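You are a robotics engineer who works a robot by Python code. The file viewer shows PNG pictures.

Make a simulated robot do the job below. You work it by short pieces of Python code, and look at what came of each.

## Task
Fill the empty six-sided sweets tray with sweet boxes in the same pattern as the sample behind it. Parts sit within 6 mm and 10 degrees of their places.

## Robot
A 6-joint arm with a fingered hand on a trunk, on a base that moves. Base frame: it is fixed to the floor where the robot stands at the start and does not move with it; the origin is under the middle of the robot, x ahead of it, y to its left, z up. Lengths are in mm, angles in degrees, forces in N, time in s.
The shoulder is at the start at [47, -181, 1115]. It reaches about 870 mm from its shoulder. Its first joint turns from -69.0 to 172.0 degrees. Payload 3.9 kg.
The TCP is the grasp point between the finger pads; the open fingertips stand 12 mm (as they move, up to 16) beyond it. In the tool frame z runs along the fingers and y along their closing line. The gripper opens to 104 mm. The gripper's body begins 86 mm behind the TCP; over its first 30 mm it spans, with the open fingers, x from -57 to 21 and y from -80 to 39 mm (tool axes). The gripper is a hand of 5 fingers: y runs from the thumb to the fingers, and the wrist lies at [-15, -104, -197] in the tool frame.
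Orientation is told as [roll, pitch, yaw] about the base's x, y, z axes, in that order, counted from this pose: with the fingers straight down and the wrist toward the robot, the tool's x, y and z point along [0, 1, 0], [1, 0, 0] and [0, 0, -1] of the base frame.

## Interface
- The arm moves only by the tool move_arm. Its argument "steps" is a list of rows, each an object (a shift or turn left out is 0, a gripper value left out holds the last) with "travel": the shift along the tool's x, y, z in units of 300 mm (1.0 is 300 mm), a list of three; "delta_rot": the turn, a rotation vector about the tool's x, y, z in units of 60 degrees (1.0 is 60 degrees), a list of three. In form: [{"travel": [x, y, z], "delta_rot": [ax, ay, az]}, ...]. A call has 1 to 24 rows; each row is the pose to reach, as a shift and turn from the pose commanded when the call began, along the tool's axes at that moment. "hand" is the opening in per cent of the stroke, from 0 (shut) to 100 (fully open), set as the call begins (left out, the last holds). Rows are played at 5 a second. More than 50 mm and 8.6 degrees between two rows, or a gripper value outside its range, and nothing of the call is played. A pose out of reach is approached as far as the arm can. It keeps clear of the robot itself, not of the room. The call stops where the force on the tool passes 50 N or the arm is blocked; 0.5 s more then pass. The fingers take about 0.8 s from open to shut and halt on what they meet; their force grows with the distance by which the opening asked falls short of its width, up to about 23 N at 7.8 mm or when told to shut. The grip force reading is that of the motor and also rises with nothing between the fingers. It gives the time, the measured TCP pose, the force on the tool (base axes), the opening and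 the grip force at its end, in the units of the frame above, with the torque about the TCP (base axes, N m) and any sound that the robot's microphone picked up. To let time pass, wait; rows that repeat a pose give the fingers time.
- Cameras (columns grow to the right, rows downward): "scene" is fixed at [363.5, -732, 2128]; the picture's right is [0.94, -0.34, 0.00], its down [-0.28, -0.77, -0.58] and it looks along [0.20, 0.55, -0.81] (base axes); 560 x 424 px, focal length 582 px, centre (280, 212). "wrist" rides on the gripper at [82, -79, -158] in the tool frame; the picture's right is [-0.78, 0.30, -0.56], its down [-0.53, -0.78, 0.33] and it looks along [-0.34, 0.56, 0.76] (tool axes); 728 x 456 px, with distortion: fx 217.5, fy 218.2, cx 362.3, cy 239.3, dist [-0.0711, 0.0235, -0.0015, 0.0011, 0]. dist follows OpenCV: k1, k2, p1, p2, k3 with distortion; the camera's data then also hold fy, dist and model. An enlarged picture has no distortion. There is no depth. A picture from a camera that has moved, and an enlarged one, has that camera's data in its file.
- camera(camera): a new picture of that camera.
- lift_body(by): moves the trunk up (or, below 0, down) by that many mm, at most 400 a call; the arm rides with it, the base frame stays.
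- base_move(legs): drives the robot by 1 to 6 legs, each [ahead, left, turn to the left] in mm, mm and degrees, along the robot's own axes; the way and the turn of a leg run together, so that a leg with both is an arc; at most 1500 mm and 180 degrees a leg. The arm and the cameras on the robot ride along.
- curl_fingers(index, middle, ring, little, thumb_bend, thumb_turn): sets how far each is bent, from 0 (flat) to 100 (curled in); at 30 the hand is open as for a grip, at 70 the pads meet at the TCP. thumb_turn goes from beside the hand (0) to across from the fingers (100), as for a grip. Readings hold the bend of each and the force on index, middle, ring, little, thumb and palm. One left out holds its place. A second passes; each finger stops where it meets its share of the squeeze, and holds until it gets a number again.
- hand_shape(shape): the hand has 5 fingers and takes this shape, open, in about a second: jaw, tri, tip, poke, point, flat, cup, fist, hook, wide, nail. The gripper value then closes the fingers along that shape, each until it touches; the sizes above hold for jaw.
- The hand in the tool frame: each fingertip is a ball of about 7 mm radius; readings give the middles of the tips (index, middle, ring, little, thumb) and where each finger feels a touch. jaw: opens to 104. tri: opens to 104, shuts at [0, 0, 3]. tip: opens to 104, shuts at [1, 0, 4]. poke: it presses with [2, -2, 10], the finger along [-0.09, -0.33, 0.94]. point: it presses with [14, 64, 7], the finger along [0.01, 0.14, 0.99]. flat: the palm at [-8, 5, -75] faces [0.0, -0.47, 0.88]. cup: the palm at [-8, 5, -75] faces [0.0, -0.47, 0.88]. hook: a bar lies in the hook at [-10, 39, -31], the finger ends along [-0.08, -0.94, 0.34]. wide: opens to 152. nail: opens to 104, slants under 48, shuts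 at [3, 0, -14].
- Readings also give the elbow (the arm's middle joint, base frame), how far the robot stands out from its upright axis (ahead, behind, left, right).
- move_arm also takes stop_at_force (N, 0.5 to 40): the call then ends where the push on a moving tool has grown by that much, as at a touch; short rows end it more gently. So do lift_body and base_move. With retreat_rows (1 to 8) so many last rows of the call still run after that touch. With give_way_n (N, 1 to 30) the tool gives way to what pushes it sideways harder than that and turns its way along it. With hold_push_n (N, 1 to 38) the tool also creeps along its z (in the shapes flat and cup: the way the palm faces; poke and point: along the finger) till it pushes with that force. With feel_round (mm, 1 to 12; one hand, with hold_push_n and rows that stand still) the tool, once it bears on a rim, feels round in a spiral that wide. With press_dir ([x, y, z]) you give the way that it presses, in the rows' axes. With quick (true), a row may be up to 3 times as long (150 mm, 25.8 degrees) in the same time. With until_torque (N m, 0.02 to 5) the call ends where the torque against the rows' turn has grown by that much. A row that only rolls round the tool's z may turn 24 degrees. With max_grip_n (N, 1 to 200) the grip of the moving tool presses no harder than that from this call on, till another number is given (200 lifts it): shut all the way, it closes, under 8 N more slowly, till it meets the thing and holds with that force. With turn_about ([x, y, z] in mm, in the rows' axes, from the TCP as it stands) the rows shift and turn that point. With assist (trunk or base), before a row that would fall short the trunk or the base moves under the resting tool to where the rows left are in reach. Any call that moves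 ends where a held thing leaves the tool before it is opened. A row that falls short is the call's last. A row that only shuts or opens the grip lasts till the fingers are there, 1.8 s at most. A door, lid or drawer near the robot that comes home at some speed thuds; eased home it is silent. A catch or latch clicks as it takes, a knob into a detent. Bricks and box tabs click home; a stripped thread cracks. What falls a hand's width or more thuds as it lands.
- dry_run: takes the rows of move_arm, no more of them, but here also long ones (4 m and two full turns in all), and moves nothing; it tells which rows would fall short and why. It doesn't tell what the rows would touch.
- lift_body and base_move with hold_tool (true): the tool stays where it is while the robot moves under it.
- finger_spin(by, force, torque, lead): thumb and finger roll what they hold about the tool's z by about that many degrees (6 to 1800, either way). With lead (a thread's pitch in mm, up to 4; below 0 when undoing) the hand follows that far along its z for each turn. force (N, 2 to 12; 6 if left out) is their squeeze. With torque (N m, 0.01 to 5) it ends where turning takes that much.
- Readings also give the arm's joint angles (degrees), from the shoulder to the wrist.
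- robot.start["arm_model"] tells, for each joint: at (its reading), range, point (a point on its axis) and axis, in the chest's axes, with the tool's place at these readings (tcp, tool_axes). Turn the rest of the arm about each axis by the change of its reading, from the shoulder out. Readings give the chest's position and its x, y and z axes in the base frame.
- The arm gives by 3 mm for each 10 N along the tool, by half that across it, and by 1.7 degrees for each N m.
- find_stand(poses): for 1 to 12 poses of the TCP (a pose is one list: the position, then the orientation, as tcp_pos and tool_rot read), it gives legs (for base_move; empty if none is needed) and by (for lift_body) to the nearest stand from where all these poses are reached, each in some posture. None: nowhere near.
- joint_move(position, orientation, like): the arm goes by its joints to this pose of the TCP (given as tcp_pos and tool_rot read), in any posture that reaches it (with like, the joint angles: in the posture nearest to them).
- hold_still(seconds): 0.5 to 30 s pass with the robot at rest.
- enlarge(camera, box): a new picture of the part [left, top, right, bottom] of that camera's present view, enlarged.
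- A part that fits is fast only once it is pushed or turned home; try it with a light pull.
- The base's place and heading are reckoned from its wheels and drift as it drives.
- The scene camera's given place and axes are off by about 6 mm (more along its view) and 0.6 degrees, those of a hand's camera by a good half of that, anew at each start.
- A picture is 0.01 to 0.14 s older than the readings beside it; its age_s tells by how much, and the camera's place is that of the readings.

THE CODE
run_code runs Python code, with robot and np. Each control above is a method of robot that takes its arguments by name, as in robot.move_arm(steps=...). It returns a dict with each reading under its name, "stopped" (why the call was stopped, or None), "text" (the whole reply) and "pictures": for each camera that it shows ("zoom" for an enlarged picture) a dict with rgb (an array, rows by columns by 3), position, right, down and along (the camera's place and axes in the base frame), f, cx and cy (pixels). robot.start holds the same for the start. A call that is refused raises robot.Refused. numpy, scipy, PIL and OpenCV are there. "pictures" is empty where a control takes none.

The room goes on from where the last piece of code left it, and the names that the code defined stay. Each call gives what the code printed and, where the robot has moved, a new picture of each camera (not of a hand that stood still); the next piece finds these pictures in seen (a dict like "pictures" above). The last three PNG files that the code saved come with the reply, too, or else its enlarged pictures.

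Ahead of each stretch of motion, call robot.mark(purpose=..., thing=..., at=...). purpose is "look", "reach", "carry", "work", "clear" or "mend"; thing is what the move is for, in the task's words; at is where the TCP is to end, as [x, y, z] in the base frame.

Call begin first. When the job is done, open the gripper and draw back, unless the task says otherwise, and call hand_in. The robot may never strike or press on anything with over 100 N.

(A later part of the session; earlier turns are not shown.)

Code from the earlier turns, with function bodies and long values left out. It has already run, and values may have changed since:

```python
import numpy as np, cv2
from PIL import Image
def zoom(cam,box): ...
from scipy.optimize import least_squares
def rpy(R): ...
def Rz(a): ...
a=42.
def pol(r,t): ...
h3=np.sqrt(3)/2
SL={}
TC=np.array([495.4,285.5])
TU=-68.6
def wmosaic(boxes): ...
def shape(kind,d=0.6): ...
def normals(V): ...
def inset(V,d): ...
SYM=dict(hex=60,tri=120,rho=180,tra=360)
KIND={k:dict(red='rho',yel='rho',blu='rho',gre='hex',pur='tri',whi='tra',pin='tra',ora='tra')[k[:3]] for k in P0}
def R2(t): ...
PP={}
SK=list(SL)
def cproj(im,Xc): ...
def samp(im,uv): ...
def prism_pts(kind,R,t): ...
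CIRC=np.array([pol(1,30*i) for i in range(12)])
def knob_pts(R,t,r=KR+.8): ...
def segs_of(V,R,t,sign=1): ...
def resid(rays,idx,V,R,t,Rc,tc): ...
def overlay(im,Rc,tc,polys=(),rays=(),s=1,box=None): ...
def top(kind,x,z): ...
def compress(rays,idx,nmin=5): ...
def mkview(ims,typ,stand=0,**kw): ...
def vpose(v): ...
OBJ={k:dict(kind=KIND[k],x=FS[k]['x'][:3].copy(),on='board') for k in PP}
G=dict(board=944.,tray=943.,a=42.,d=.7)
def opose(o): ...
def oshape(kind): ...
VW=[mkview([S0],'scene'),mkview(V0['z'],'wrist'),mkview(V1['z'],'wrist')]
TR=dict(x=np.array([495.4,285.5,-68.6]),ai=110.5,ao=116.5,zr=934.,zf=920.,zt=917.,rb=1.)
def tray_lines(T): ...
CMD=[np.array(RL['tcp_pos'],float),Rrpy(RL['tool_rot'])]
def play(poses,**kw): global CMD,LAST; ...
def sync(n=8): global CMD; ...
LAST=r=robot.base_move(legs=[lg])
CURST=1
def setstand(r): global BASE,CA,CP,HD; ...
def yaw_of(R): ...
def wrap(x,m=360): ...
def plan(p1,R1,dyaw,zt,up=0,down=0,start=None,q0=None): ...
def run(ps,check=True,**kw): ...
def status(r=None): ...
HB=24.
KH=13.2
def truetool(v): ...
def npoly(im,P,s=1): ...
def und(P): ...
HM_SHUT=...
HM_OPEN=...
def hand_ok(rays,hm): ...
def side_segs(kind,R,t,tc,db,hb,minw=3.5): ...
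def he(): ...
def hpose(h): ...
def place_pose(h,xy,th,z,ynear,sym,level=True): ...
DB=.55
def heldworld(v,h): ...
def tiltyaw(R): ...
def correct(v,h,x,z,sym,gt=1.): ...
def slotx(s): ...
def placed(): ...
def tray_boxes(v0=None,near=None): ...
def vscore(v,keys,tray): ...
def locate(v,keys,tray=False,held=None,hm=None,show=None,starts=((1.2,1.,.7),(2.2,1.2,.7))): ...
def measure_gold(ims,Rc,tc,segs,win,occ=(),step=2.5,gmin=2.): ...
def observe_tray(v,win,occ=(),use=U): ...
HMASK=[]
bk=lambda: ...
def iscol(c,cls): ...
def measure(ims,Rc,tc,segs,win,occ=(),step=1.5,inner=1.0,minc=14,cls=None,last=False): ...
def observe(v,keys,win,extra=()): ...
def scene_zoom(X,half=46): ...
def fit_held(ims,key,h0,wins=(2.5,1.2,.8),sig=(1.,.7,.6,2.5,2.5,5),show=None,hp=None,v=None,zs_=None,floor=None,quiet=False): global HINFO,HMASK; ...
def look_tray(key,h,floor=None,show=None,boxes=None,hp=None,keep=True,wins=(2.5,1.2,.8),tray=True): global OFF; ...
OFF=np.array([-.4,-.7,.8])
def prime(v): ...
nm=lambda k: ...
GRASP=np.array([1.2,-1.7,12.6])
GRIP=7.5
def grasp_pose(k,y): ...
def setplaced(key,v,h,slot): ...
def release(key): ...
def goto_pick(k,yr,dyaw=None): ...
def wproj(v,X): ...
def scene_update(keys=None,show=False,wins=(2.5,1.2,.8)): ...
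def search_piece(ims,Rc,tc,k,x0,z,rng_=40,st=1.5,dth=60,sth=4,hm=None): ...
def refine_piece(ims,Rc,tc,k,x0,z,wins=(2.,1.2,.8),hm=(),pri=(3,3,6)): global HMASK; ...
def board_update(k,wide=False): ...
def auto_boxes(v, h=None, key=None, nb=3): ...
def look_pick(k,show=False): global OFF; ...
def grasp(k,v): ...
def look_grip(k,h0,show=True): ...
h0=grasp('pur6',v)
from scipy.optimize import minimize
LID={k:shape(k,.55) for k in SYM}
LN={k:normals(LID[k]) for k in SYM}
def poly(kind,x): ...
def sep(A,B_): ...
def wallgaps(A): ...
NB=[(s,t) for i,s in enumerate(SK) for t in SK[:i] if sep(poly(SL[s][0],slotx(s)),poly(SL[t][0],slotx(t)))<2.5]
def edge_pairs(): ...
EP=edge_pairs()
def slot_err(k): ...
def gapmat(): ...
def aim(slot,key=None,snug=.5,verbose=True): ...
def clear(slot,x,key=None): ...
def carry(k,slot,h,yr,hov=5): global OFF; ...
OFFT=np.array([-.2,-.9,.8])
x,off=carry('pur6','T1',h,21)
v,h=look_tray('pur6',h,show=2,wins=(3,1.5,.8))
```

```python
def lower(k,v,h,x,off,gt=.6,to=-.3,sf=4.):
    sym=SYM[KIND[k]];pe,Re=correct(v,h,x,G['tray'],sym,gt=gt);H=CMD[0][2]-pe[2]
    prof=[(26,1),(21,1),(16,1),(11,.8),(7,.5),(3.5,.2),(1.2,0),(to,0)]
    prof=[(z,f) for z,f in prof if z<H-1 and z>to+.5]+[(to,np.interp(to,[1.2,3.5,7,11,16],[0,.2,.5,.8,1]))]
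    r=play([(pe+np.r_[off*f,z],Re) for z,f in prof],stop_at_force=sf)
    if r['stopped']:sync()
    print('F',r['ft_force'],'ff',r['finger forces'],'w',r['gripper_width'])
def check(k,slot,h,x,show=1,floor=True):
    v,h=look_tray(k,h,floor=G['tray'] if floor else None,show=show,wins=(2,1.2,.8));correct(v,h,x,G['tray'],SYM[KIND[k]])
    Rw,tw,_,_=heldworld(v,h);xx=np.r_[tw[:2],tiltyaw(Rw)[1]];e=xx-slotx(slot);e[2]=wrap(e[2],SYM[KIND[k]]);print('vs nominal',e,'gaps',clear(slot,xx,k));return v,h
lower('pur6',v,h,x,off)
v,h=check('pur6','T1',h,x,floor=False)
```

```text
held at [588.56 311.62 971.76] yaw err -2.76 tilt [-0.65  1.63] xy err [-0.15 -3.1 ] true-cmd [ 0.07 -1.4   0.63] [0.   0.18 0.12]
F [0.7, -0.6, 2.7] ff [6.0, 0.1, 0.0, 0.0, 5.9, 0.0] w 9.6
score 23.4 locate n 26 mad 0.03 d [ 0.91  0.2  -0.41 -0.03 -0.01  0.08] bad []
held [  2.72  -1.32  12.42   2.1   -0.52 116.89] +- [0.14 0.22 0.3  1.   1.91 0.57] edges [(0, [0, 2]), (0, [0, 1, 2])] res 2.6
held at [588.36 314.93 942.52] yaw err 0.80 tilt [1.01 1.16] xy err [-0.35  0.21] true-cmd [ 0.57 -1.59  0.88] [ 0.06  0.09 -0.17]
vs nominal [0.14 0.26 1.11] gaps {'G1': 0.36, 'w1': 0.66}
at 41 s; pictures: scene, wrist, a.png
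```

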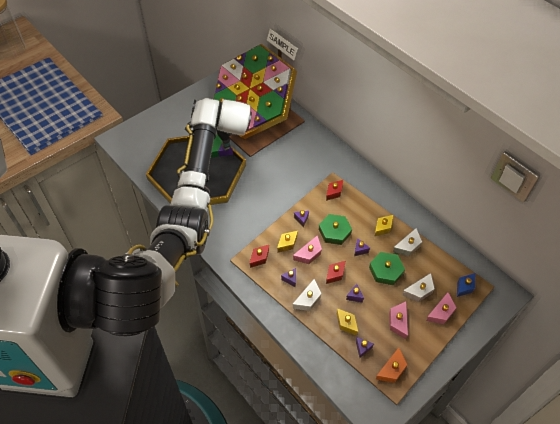

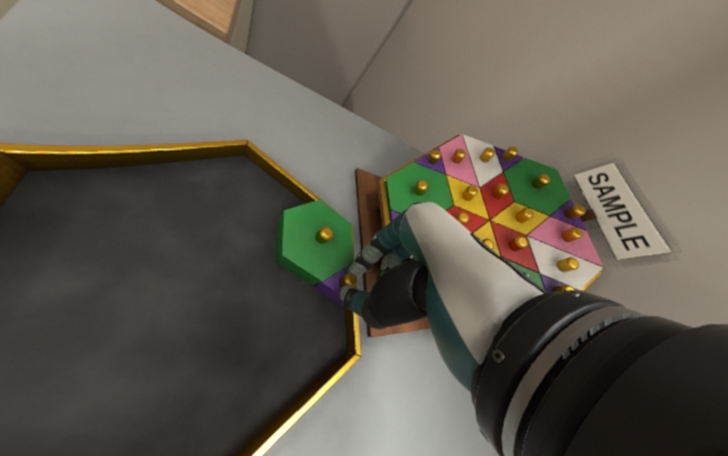

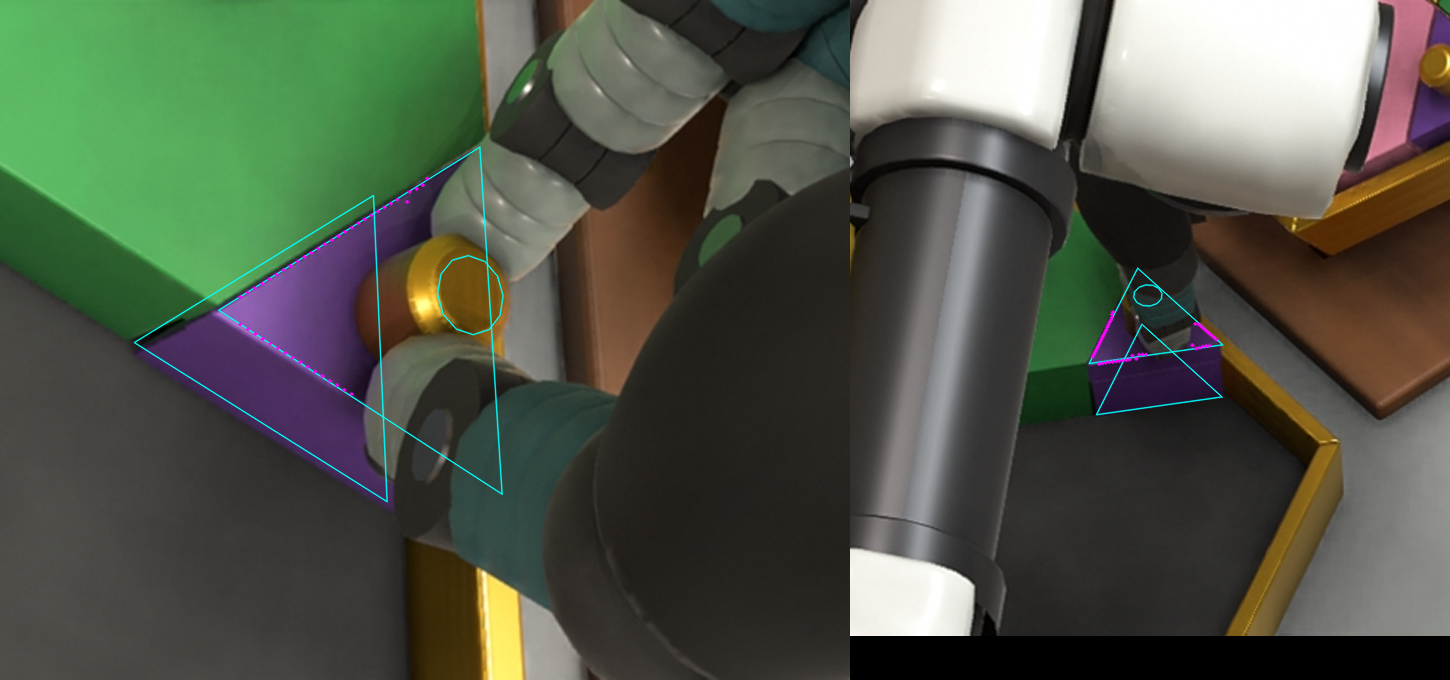

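```python
def nextpick(prev,slot,v,h,k,yr,show=True):
    ok=board_update(k)
    if not ok:ok=board_update(k,wide=True)
    setplaced(prev,v,h,slot);release(prev);goto_pick(k,yr)
    near=[j for j in placed() if np.linalg.norm(OBJ[j]['x'][:2]-OBJ[prev]['x'][:2])<75]
    scene_update(near)
    return look_pick(k,show=show)
v=nextpick('pur6','T1',v,h,'pink3',-138)
```

```text
board pink3 [-0.01  0.02 -0.02] edges 4 res 0.08
plan rows 23 margin 7.2 dq 10.1 via (0, 0) q [ 16.  58.  54.  20. -97. 107.]
t 48.7 cmd [ 913.15 -308.61  974.37] [ -0.    -0.   -73.25] | read-cmd [ 0.25 -0.09  0.43] | cam-cmd [-1.12 -2.06 -0.13] [-0.09 -0.    0.01] | F [0.3, 0.3, -0.3] w 23.6 g 0.1 tips [0.4, 19.1, 4.7] [0.4, -18.8, 3.2]
pur6    T1 err (-0.3 -0.5 1.0) moved (-0.4 -0.7 -0.1) edges 3 res 0.04
green2  G1 err (0.6 -0.2 0.9) moved (-0.1 0.0 -0.1) edges 6 res 0.12
score 25.5 locate n 32 mad 0.08 d [ 0.99 -0.97  1.53 -0.04  0.13 -0.04] bad [("('blue', np.int64(3))", 0.6)]
target pink3 [-0.14 -0.03 -0.12] edges 4 res 0.08
OFF [-1.72 -4.24 -0.2 ] [-0.22 -0.03 -0.03]
at 49 s; pictures: scene, wrist, a.png
```

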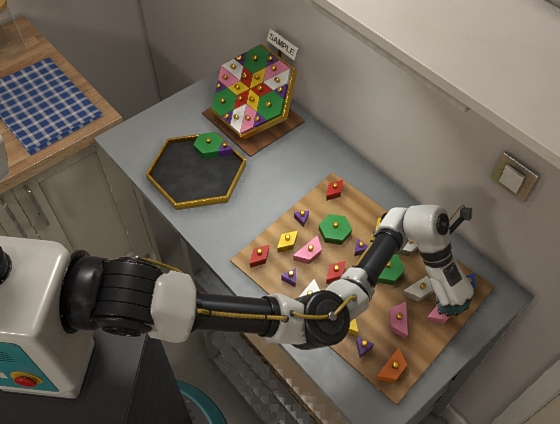

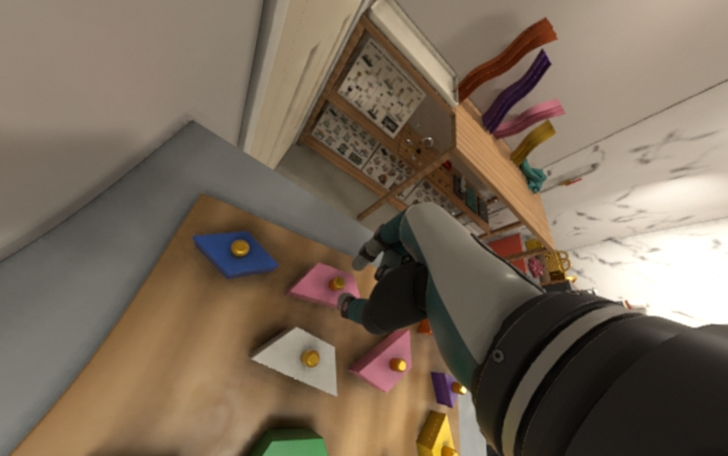

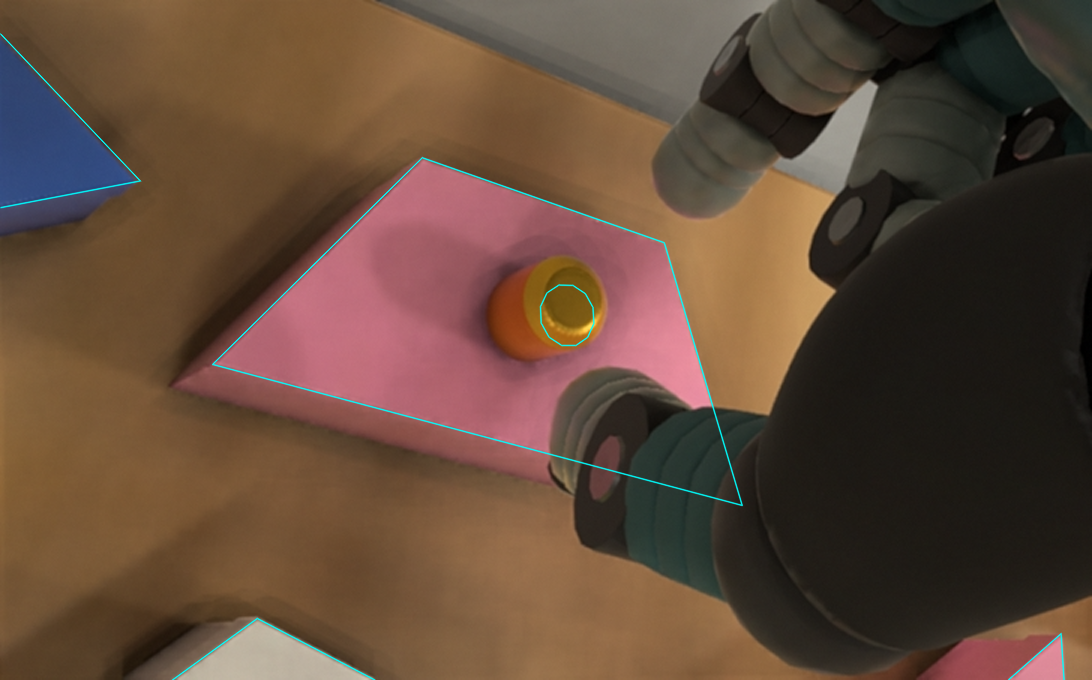

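```python
dc=(0.5-4/9)*h3*a
_shape=shape
def shape(kind,d=0.6):
    V=_shape(kind,d)
    return V-[dc,0] if kind=='tra' else V
for s,(kd,c,t_) in list(SL.items()):
    if kd=='tra':SL[s]=(kd,c+pol(dc,t_),t_)
for k,o in OBJ.items():
    if o['kind']=='tra':o['x'][:2]+=pol(dc,o['x'][2]);PP[k]=o['x'].copy()
LID={k:shape(k,.55) for k in SYM};EP=edge_pairs();print(len(EP),np.round([min(e[4] for e in EP),max(e[4] for e in EP)],2))
OFFS=[(np.array([852,16.]),np.array([0.,-1.7,.4])),(np.array([960,-162.]),np.array([.8,-3.3,-.3])),(np.array([912,-308.]),np.array([-1.7,-4.2,-.2]))]
def off_at(xy):
    w=np.array([1/(np.linalg.norm(xy-p)+40)**2 for p,_ in OFFS]);return (w[:,None]*np.array([o for _,o in OFFS])).sum(0)/w.sum()
def goto_pick(k,yr,dyaw=None):
    global OFF
    OFF=off_at(OBJ[k]['x'][:2]);y=HD+yr;p,R=grasp_pose(k,y);p=p-OFF+[0,0,20]
    y0=wrap(yaw_of(CMD[1])-HD);ps,m=plan(p,R,yr-y0,1000,up=3,down=10)
    robot.mark(purpose='reach',thing=nm(k),at=(p-[0,0,20]).round().tolist());run(ps)
def take(k,slot,v,yr,show=1):
    OFFS.append((CMD[0][:2].copy(),OFF.copy()))
    if v['x'] is not None and v['n']>=3 and np.abs(v['x']-OBJ[k]['x']).max()<2:OBJ[k]['x']=(OBJ[k]['x']+v['x'])/2
    h0=grasp(k,v);assert h0 is not None and min(LAST['finger forces'][0],LAST['finger forces'][4])>2.5
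    hg=look_grip(k,h0,show=False);h0[:2]=(h0[:2]+hg[:2])/2
    x,off=carry(k,slot,h0,yr)
    v,h=look_tray(k,h0,show=show,wins=(3,1.5,.8));correct(v,h,x+np.r_[off,0],G['tray'],SYM[KIND[k]])
    return v,h,x,off
Rc,tc=vpose(v);R,t=opose(OBJ['pink3']);Image.fromarray(overlay(v['ims'][0],Rc,tc,[top('tra',OBJ['pink3']['x'],G['board']),np.c_[CIRC*4.2,np.full(12,KH)]@R.T+t])).save('k.png')
v['x']=None
v,h,x,off=take('pink3','P0',v,5)
```

```text
108 [1.1  1.82]
descend by [  3.29   0.89 -18.91]
F [-0.2, 0.5, -0.3] ff [0.0, 0.1, 0.0, 0.0, 0.0, 0.1]
w 10.1 ff [9.3, 0.1, 0.1, 0.1, 9.2, 0.0] F [-0.08, -0.16, 0.07] [[3.1, 5.6, 4.1], None, None, None, [1.6, -5.3, 3.0]]
held [ 1.73 -1.12 12.7  -0.25  2.27 15.07] +- [0.24 0.24 0.49 1.16 0.78 0.34] edges [(0, [1, 2, 3])] res 0.6
vs expected [ 0.53  0.58  0.1  -0.25  2.27  3.49]
aim P0 [ 0.48 -0.22  0.28] gaps {'T1': 0.47, 'G1': 1.58, 'w0': 1.33, 'w1': 0.73} future min 0.83 entry [-1.73 -1.  ] -> 1.70
yaw -138.0 -> 5.606757796441229
plan rows 22 margin 6.6 dq 13.9 via (0, 0) q [ 39.  -1.  72.   3. -75.  -5.]
t 56.6 cmd [584.63 285.2  983.55] [-0.   -0.   70.36] | read-cmd [-0.63 -0.9   0.85] | cam-cmd [ 0.33 -1.63  2.01] [ 0.2  -0.03  0.03] | F [0.8, -1.1, 0.0] w 10.2 g 6.8 tips [0.6, 11.5, 4.0] [0.2, -12.1, 2.3]
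score 27.4 locate n 32 mad 0.04 d [-1.25 -0.01  0.27 -0.05 -0.04 -0.01] bad []
held [ 2.17 -1.47 12.38 -0.48  2.6  12.69] +- [0.11 0.15 0.23 0.38 0.39 0.31] edges [(0, [1, 2, 3]), (1, [3]), (0, [0, 1, 2, 3]), (1, [3])] res 1.5
held at [581.4  282.86 972.19] yaw err 1.13 tilt [-2.56  0.63] xy err [-1.17 -0.6 ] true-cmd [-0.65 -1.69  1.01] [0.21 0.02 0.02]
at 57 s; pictures: scene, wrist, k.png, a.png
```

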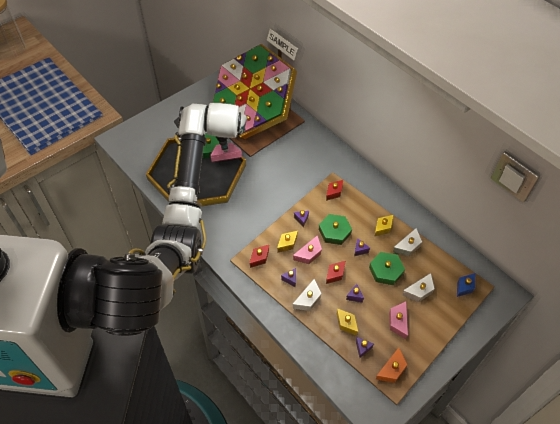

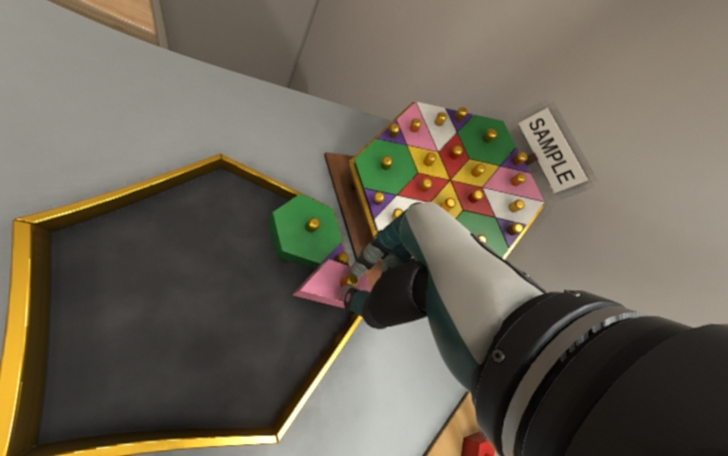

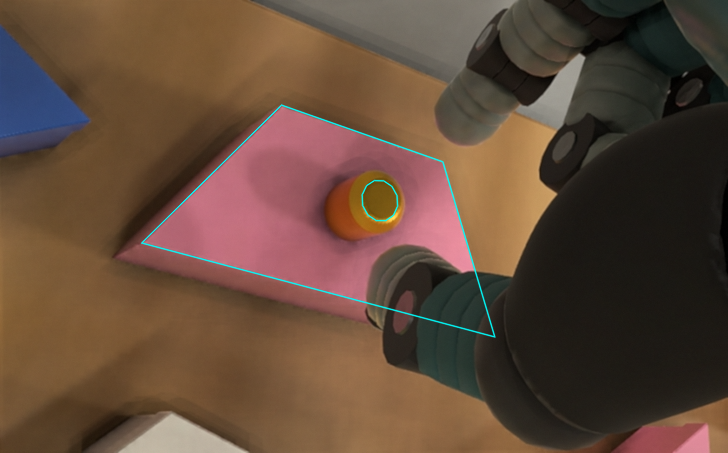

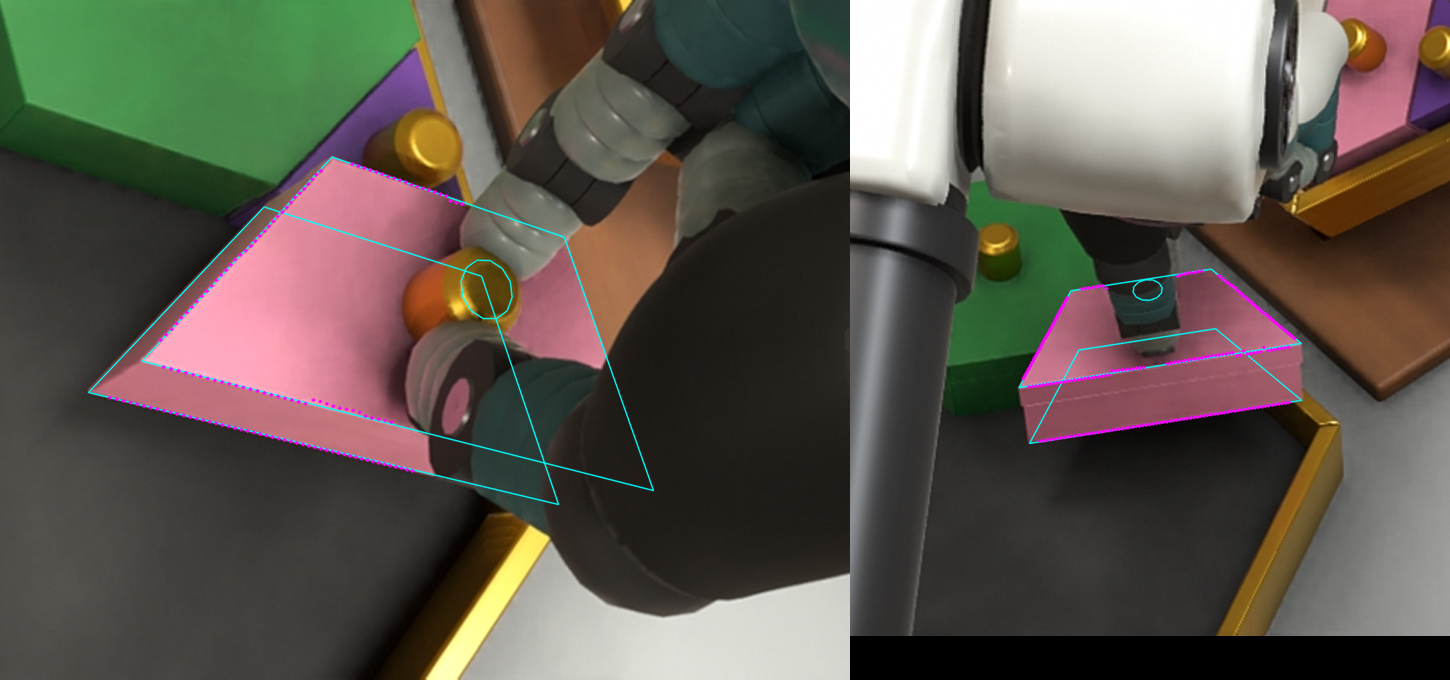

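```python
def finger_gap(xy,y,opening=13.5,key=None):
    R=R2(y);e=max(0,(opening-10.3)*.52);o={}
    F=[(np.array([12.2+e+2+1.5,-1.3]),7.),(np.array([-13.8-e-2.5+1.5,-1.6]),7.5)]
    for k in placed():
        if k!=key:
            d=min(np.linalg.norm(OBJ[k]['x'][:2]-(xy+R@c))-r_-6.5 for c,r_ in F)
            if d<8:o[OBJ[k]['slot']]=round(float(d),1)
    return o
print(finger_gap(x[:2],yaw_of(CMD[1])))
lower('pink3',v,h,x,off,gt=.9,to=0)
v,h=check('pink3','P0',h,x,floor=False)
```

```text
{'T1': 0.7}
held at [581.4  282.86 972.19] yaw err 1.13 tilt [-2.56  0.63] xy err [-2.9 -1.6] true-cmd [-0.65 -1.69  1.01] [0.21 0.02 0.02]
F [0.0, 0.4, 1.2] ff [6.1, 0.1, 0.1, 0.1, 6.0, 0.0] w 10.2
score 25.2 locate n 28 mad 0.04 d [-0.35  0.07  1.07 -0.03  0.02 -0.05] bad []
held [ 2.27 -1.57 12.16 -0.34  1.84 12.49] +- [0.1  0.16 0.27 0.42 0.41 0.31] edges [(0, [1, 2, 3]), (0, [0, 1, 2, 3])] res 0.7
held at [584.61 284.31 942.82] yaw err -0.37 tilt [ 0.32 -0.07] xy err [ 0.31 -0.16] true-cmd [-0.2  -1.74  0.87] [ 0.15  0.2  -0.16]
vs nominal [ 0.78 -0.37 -0.1 ] gaps {'T1': 0.45, 'G1': 1.56, 'w0': 0.96, 'w1': 0.67}
at 59 s; pictures: scene, wrist, a.png
```

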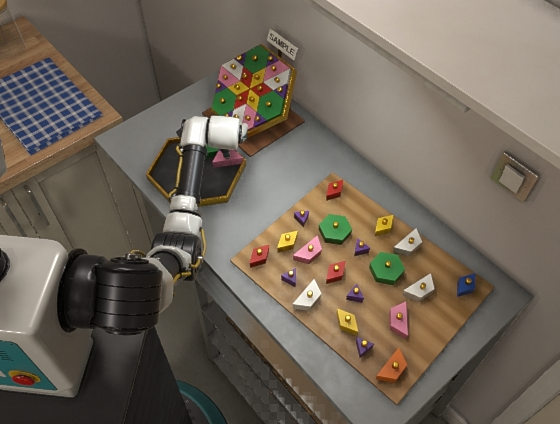

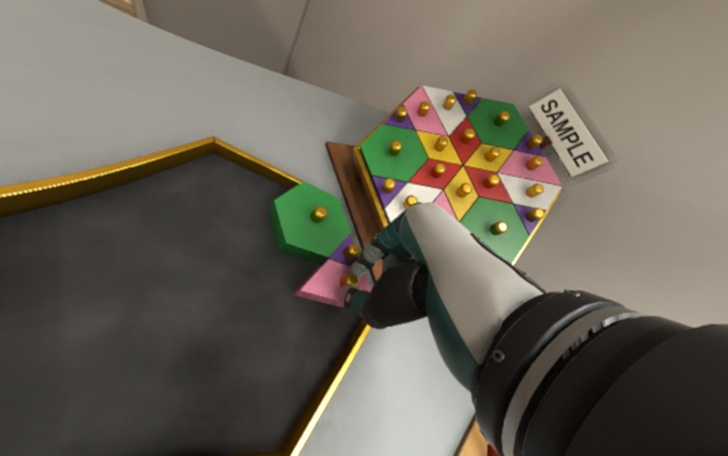

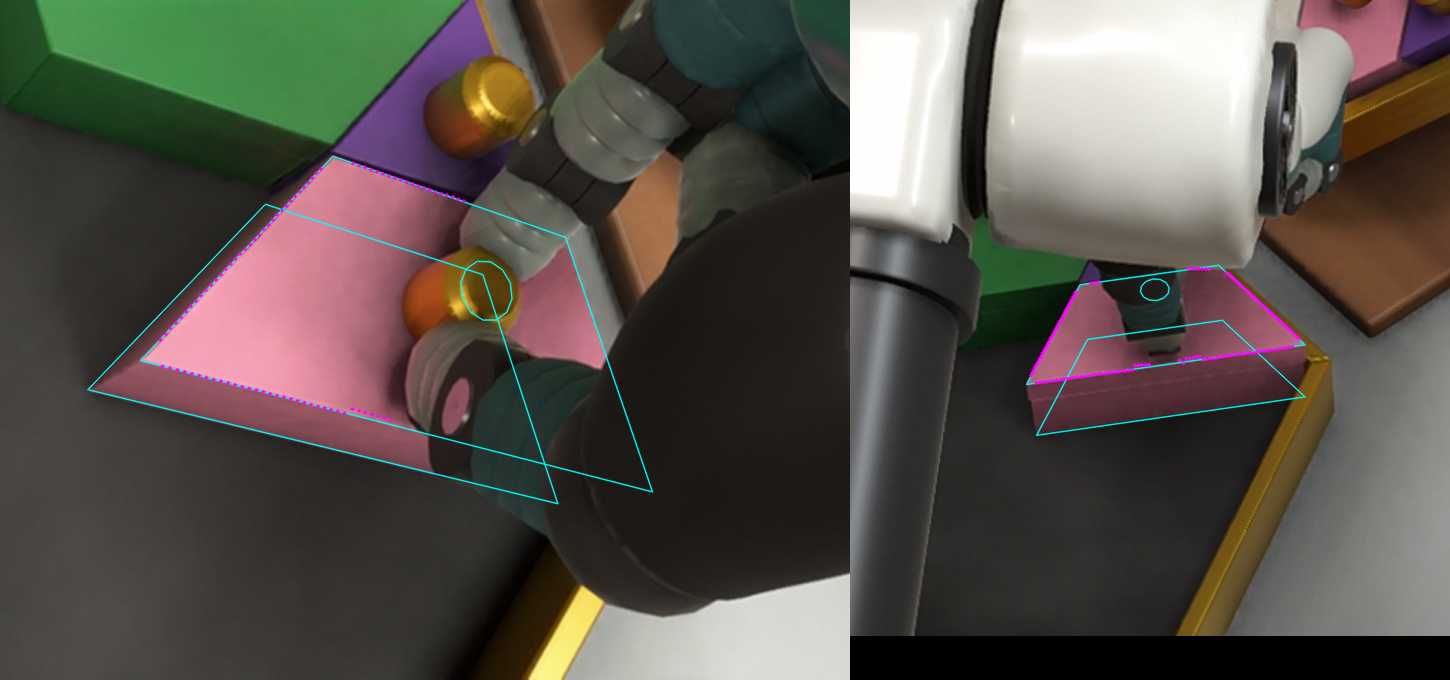

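```python
def release(key):
    p,R=CMD;op=13.5
    for o in(20,18,16,15):
        if min(finger_gap(OBJ[key]['x'][:2],yaw_of(R),o,key).values(),default=9)>1.:op=o;break
    print('release to',op);robot.mark(purpose='clear',thing=nm(key),at=(p+[0,0,20]).round().tolist())
    play([(p,R),(p+[0,0,1.],R),(p+[0,0,8],R),(p+[0,0,20],R)],hand=op)
def goto_pick(k,yr,dyaw=None):
    global OFF
    OFF=off_at(OBJ[k]['x'][:2]);y=HD+yr;p,R=grasp_pose(k,y);p=p-OFF+[0,0,20]
    y0=wrap(yaw_of(CMD[1])-HD);ps,m=plan(p,R,yr-y0,1000,up=3,down=10)
    robot.mark(purpose='reach',thing=nm(k),at=(p-[0,0,20]).round().tolist());run(ps,hand=24)
def take(k,slot,v,yr,show=1):
    OFFS.append((CMD[0][:2].copy(),OFF.copy()))
    assert v['x'] is not None and np.abs(v['x']-OBJ[k]['x']).max()<2
    if v['n']>=3:OBJ[k]['x']=(OBJ[k]['x']+v['x'])/2
    h0=grasp(k,v);assert h0 is not None and min(LAST['finger forces'][0],LAST['finger forces'][4])>2.5
    h0=h0+[.7,.2,-.2,0,1.6,.8]
    x,off=carry(k,slot,h0,yr);print('finger gaps',finger_gap(x[:2],yaw_of(CMD[1])))
    v,h=look_tray(k,h0,show=show,wins=(3,1.5,.8));correct(v,h,x+np.r_[off,0],G['tray'],SYM[KIND[k]])
    return v,h,x,off
def carry(k,slot,h,yr,hov=5):
    global OFF
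    x,off=aim(slot,k);sym=SYM[KIND[k]]
    p,R=place_pose(h,x[:2]+off,x[2],G['tray']+24+hov,HD+yr,sym,level=True)
    y0=wrap(yaw_of(CMD[1])-HD);y1=wrap(yaw_of(R)-HD);print('yaw %.0f -> %.0f'%(y0,y1))
    ps,m=plan(p-OFFT,R,y1-y0,1008,up=24,down=15)
    robot.mark(purpose='carry',thing=nm(k),at=(p-[0,0,24+hov]).round().tolist())
    OBJ[k]['on']='gone';run(ps);OFF=OFFT.copy()
    return x,off
OFFT=np.array([-.2,-1.4,.8])
v=nextpick('pink3','P0',v,h,'white3',-5,show=False)
v,h,x,off=take('white3','W0',v,-36)
```

```text
board white3 [ 0.05 -0.03 -0.05] edges 4 res 0.06
release to 13.5
plan rows 15 margin 8.6 dq 9.2 via (0, 0) q [ 21.  61.  54.  73. -59. -31.]
pink3   P0 err (0.8 -0.4 0.0) moved (0.0 0.0 0.1) edges 4 res 0.10
pur6    T1 err (-0.3 -0.3 0.9) moved (0.1 0.2 -0.2) edges 3 res 0.09
green2  G1 err (0.6 -0.2 0.9) moved (0.0 0.0 0.0) edges 6 res 0.10
score 29.3 locate n 42 mad 0.13 d [-0.48  0.82  1.02 -0.16 -0.02  0.02] bad []
target white3 [ 0.06  0.06 -0.09] edges 4 res 0.09
OFF [-0.43 -1.16  0.69] [0.26 0.21 0.15]
descend by [  0.69  -2.08 -20.89]
F [-0.3, 0.3, 0.1] ff [0.1, 0.1, 0.1, 0.1, 0.0, 0.1]
w 10.2 ff [10.3, 0.0, 0.0, 0.1, 10.2, 0.0] F [0.1, -0.13, 0.1] [[1.5, 4.3, 3.7], None, None, None, [1.0, -7.4, 3.0]]
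aim W0 [0.62 0.26 0.  ] gaps {'P0': 0.48, 'w0': 0.94, 'w1': 1.14} future min 0.90 entry [-1.73 -1.  ] -> 1.68
yaw -5 -> -37
plan rows 15 margin 5.2 dq 13.6 via (0, -0.25) q [ 34.  -9.  75. -32. -79.  38.]
finger gaps {}
score 36.9 locate n 44 mad 0.04 d [-0.27 -1.69  0.36  0.03  0.05  0.1 ] bad [("('pink3', np.int64(0))", 0.5)]
held [   0.15   -2.79   11.35   -6.44    3.92 -131.95] +- [0.15 0.17 0.27 0.73 0.44 0.51] edges [(0, [0, 3]), (1, [0]), (0, [0, 1, 2, 3]), (1, [0, 1, 2])] res 3.0
held at [578.36 244.76 971.75] yaw err -5.87 tilt [-6.73 -1.07] xy err [ 0.91 -3.2 ] true-cmd [ 1.03 -2.45 -0.21] [-0.03 -0.13 -0.06]
at 71 s; pictures: scene, wrist, a.png
```

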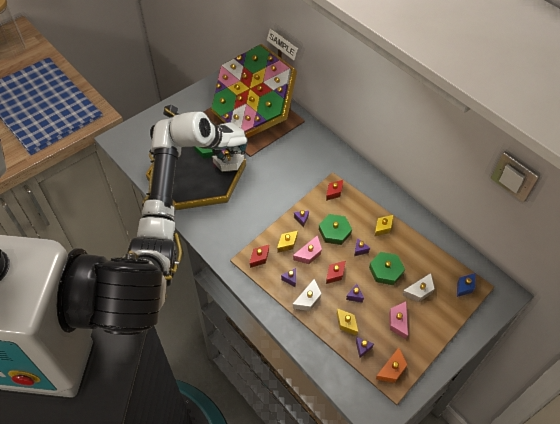

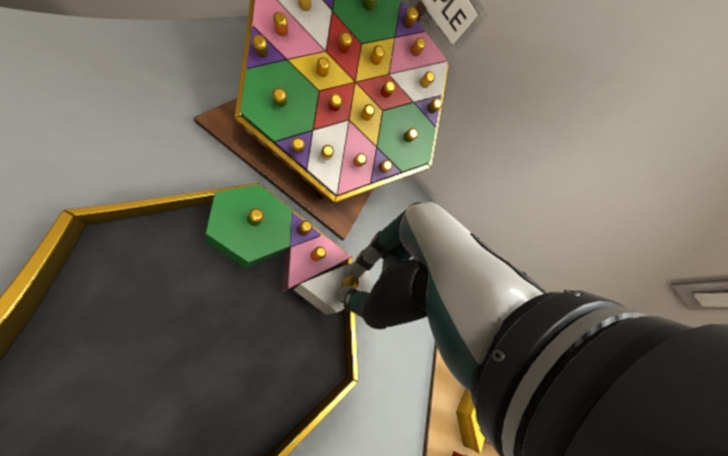

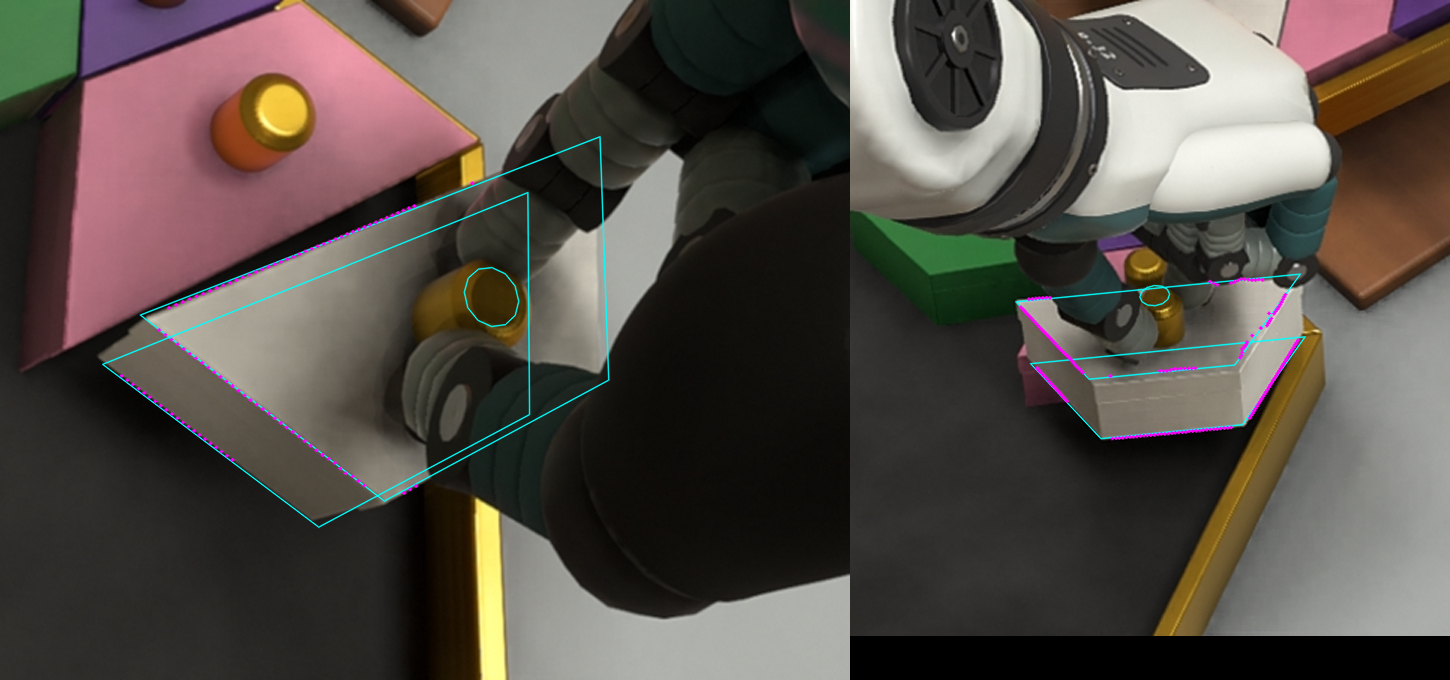

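```python
print(LAST['finger forces'],LAST['touch'],LAST['ft_force'])
for i in range(2):h=fit_held(v['ims'][:1],'white3',h,v=v,zs_=v['zc'],sig=(2,2,2,8,8,8),wins=(2,1.2,.8),show='a.png')
correct(v,h,x+np.r_[off,0],G['tray'],360);
```

```text
[5.3, 0.1, 0.0, 0.0, 5.3, 0.1] [[1.1, 5.4, 4.1], None, None, None, [1.3, -6.2, 3.0]] [-0.2, -0.5, 0.4]
held [  -0.02   -2.54   12.32   -3.66    3.23 -131.15] +- [0.11 0.16 0.23 0.46 0.43 0.34] edges [(0, [0, 3]), (1, [0]), (0, [0, 1, 2, 3]), (1, [0, 1, 2])] res 2.2
held [  -0.03   -2.42   12.61   -2.96    2.74 -130.84] +- [0.1  0.14 0.19 0.41 0.38 0.29] edges [(0, [0, 3]), (1, [0]), (0, [0, 1, 2, 3]), (1, [0, 1, 2])] res 2.8
held at [578.81 244.78 970.5 ] yaw err -4.71 tilt [-3.12 -0.5 ] xy err [ 1.36 -3.17] true-cmd [ 1.03 -2.45 -0.21] [-0.03 -0.13 -0.06]
at 71 s; pictures: a.png
```

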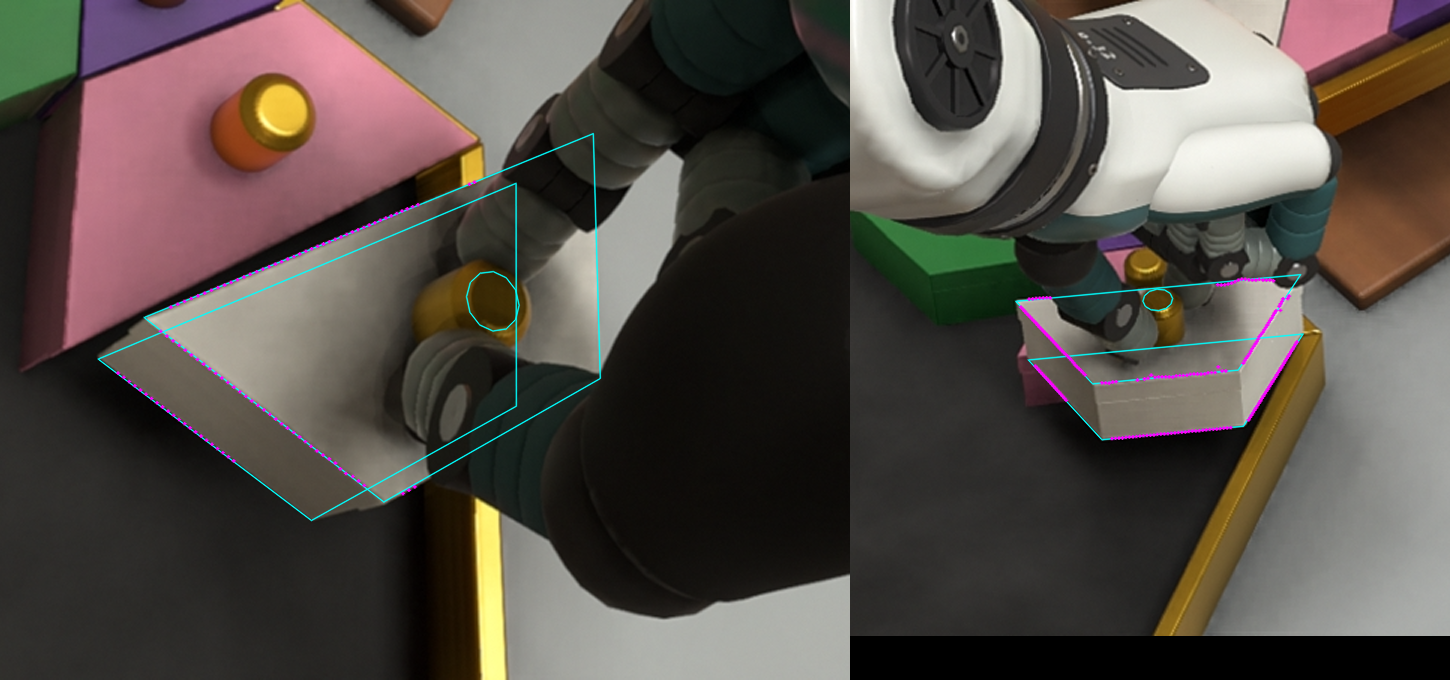

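```python
_fit=fit_held
def fit_held(ims,key,h0,wins=(2.5,1.2,.8),sig=(1.2,.9,.7,3,2.5,6),show=None,hp=None,v=None,zs_=None,floor=None,quiet=False):
    hp=np.array(h0,float) if hp is None else hp;best=None
    for dy,da in((0,0),(4,0),(-4,0),(0,3),(0,-3)):
        h=np.array(h0,float)+[0,0,0,da,0,dy]
        try:
            h=_fit(ims,key,h,wins=wins,sig=sig,hp=hp,v=v,zs_=zs_,floor=floor,quiet=True)
            h=_fit(ims,key,h,wins=(1.6,1.,.7),sig=sig,hp=hp,v=v,zs_=zs_,floor=floor,quiet=True)
        except Exception as ex:continue
        s=HINFO['score']-.15*(((h-hp)/sig)**2).sum()
        if best is None or s>best[0]:best=(s,h)
    return _fit(ims,key,best[1],wins=(1.,.7),sig=sig,hp=hp,v=v,zs_=zs_,floor=floor,show=show)
lower('white3',v,h,x,off,gt=.9,to=7)
v,h=check('white3','W0',h,x,floor=False)
```

```text
held at [578.81 244.78 970.5 ] yaw err -4.71 tilt [-3.12 -0.5 ] xy err [-0.37 -4.17] true-cmd [ 1.03 -2.45 -0.21] [-0.03 -0.13 -0.06]
F [0.4, 0.9, 0.0] ff [2.3, 0.1, 0.1, 0.1, 2.2, 0.0] w 8.0
score 34.8 locate n 42 mad 0.05 d [-1.48 -0.64  0.45  0.02  0.1   0.05] bad []
held [   0.26   -3.25   12.82   -3.23    5.12 -130.43] +- [0.12 0.12 0.23 0.47 0.61 0.3 ] edges [(0, [0, 3]), (0, [0, 1, 2, 3])] res 1.0
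held at [576.31 247.75 950.12] yaw err 0.32 tilt [-1.92  1.82] xy err [-2.87 -1.21] true-cmd [-0.1  -2.94  0.39] [-0.11 -0.03 -0.19]
vs nominal [-2.24 -0.95  0.32] gaps {'P0': 1.89, 'w0': 2.41, 'w1': 4.22}
at 72 s; pictures: scene, wrist, a.png
```

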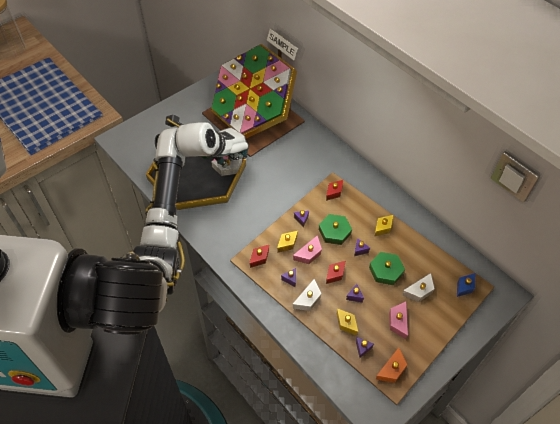

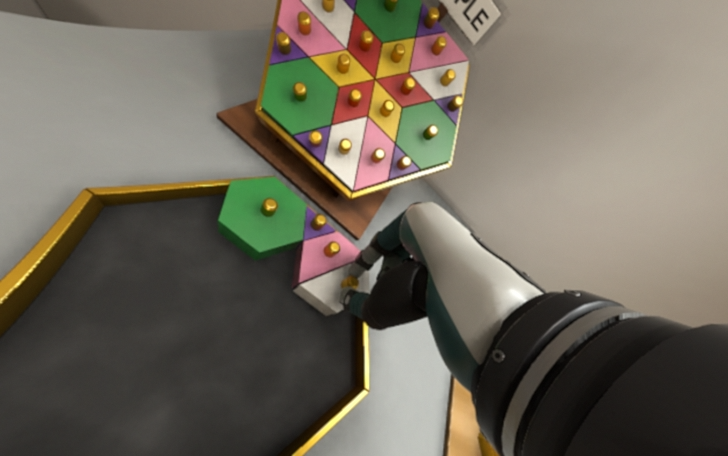

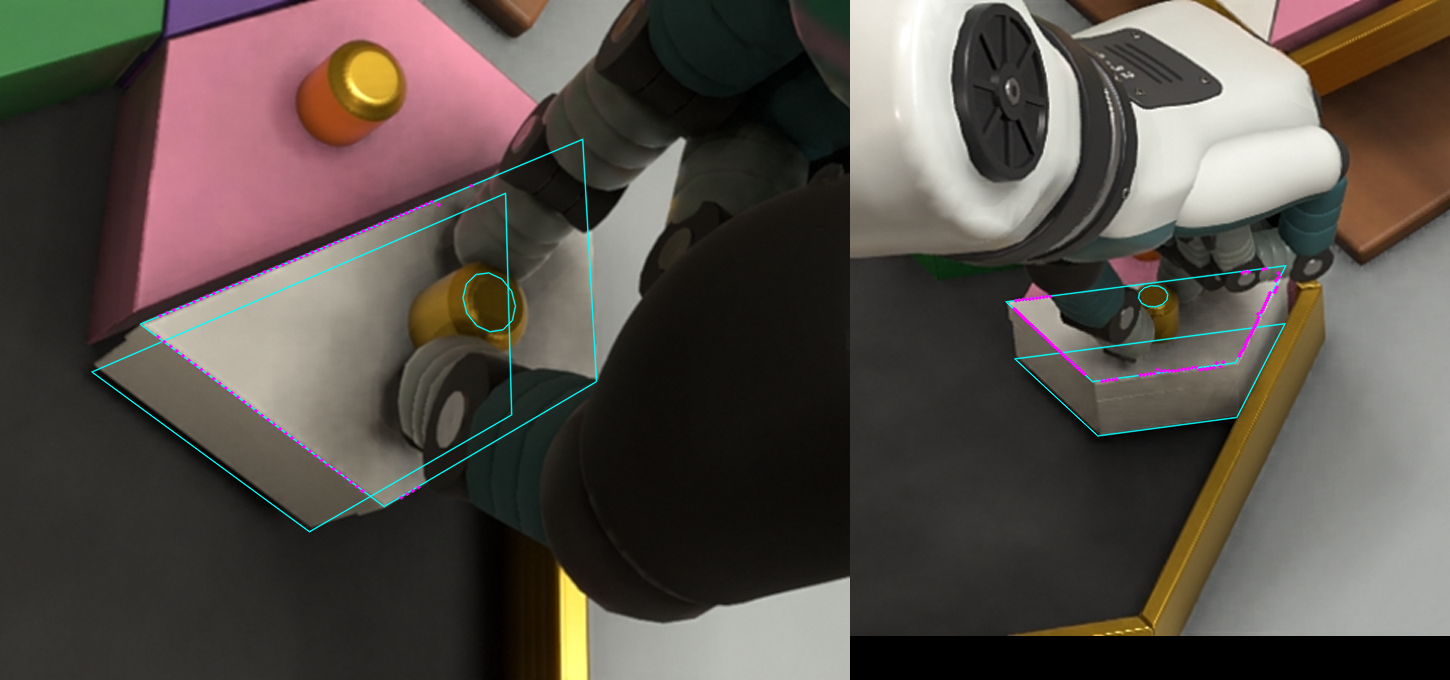

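```python
def _fit(ims,key,h0,wins=(2.5,1.2,.8),sig=(1.,.7,.6,2.5,2.5,5),show=None,hp=None,v=None,zs_=None,floor=None,quiet=False):
    global HMASK,HINFO
    kind=KIND[key];cls=key[:3];h=np.array(h0,float);V=oshape(kind);Vb=inset(V,DB);hp=h.copy() if hp is None else np.array(hp,float)
    cams=[(ims,)+he()+(HM_SHUT,.12)];occw=[]
    if v is not None:
        _,tw,RT,pT=heldworld(v,h)
        if zs_ is not None:Rs_,ts_=vpose(VW[0]);cams.append(([zs_],RT.T@Rs_,RT.T@(ts_-pT),[],.2))
        if tw[2]-HB<G['tray']:
            for k in placed():
                if k!=key and np.linalg.norm(OBJ[k]['x'][:2]-tw[:2])<85:occw.append(((prism_pts(OBJ[k]['kind'],*opose(OBJ[k]))-pT)@RT,(np.r_[OBJ[k]['x'][:2],0]-np.r_[tw[:2],0])@RT))
    for w in wins:
        R,t=hpose(h);obs=[];shw=[]
        for im_,Rc,tc,hm,s_ in cams:
            HMASK=hm;r1,i1=measure(im_,Rc,tc,segs_of(V,R,t),w,occ=[knob_pts(R,t)],step=1.,cls=cls);c1=compress(r1,i1,6) if len(i1) else []
            sg,ii=side_segs(kind,R,t,tc,DB,HB);c2=[];r2=np.zeros((0,3))
            zb=1e9 if v is None else (pT+RT@t)[2]-G['tray']
            if sg and w<2 and zb>3:
                r2,i2=measure(im_,Rc,tc,sg,w+.4,inner=.6,minc=14,step=1.,cls=cls if cls!='whi' else None,last=True,occ=[o for o,d in occw if d@(tc-t)>0])
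                if len(i2):c2=compress(r2,np.array(ii)[i2],8)
            obs+=[(c1,0,Rc,tc,s_),(c2,1,Rc,tc,.25)];shw.append([r1,r2])
        obs=[(np.array([a_[1] for a_ in c]),np.array([a_[0] for a_ in c]),np.array([a_[2] for a_ in c])/s_,b,Rc,tc) for c,b,Rc,tc,s_ in obs if c]
        Rp,tp=hpose(hp);kp=tp+Rp[:,2]*9
        def f(x):
            R,t=hpose(x);o=[resid(ry,ix,Vb if b else V,R,t-R[:,2]*HB*b,Rc,tc)*wt for ry,ix,wt,b,Rc,tc in obs]
            fl=[] if floor is None else np.r_[((pT+RT@t)[2]-floor)/.2,(RT@R)[:2,2]/.006]
            return np.r_[np.concatenate(o) if o else [],(t+R[:,2]*9-kp)/sig[:3],(x[3:]-hp[3:])/sig[3:],fl]
        s=least_squares(f,h,loss='soft_l1' if w>1 else 'cauchy',f_scale=2.5);h=s.x
    sd=np.sqrt(np.diag(np.linalg.inv(s.jac.T@s.jac)));n=sum(len(o[0]) for o in obs)
    HINFO=dict(sd=sd,score=np.exp(-(s.fun[:n]/2)**2).sum(),n=n)
    if not quiet:print('held',h,'+-',sd.round(1),'edges',[len(o[1])//2 for o in obs],'res',np.abs(s.fun[:n]).max().round(1) if n else None)
    HMASK=[];R,t=hpose(h)
    if show:
        P_=[np.c_[V,np.zeros(len(V))]@R.T+t,np.c_[Vb,np.full(len(V),-HB)]@R.T+t,np.c_[CIRC*4.2,np.full(12,KH)]@R.T+t]
        o=[overlay(c[0][0],c[1],c[2],P_,rr,s=1.3) for c,rr in zip(cams,shw)]
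        o=[o[0][:560,50:700]]+[i_[110:440,190:540] for i_ in o[1:]]
        if len(o)>1:o[1]=cv2.resize(o[1],(594,560),interpolation=cv2.INTER_CUBIC)
        Image.fromarray(np.hstack(o)).save(show)
    return h
h=fit_held(v['ims'][:1],'white3',h,v=v,zs_=v['zc'])
lower('white3',v,h,x,off*0,gt=.5,to=0)
v,h=check('white3','W0',h,x,floor=False)
```

```text
held [   0.01   -3.14   12.52   -3.83    3.66 -130.84] +- [0.1 0.1 0.2 0.4 0.3 0.3] edges [2, 1, 4, 3] res 2.0
held at [576.53 247.58 950.42] yaw err -0.14 tilt [-1.65  0.27] xy err [-2.65 -1.37] true-cmd [-0.1  -2.94  0.39] [-0.11 -0.03 -0.19]
F [-0.6, -0.1, 0.5] ff [2.3, 0.1, 0.1, 0.0, 2.5, 0.1] w 6.5
score 32.0 locate n 36 mad 0.05 d [ 0.28 -0.78  0.54 -0.02  0.07 -0.09] bad []
held [  -0.67   -3.38   12.64   -4.9     4.07 -131.04] +- [0.1 0.1 0.3 0.6 0.8 0.3] edges [2, 4] res 2.0
held at [579.19 249.06 943.62] yaw err -0.34 tilt [-1.73  0.24] xy err [0.01 0.11] true-cmd [-0.18 -2.2   1.42] [ 0.25  0.13 -0.34]
vs nominal [ 0.63  0.37 -0.33] gaps {'P0': 0.13, 'w0': 0.79, 'w1': 1.12}
at 73 s; pictures: scene, wrist, a.png
```

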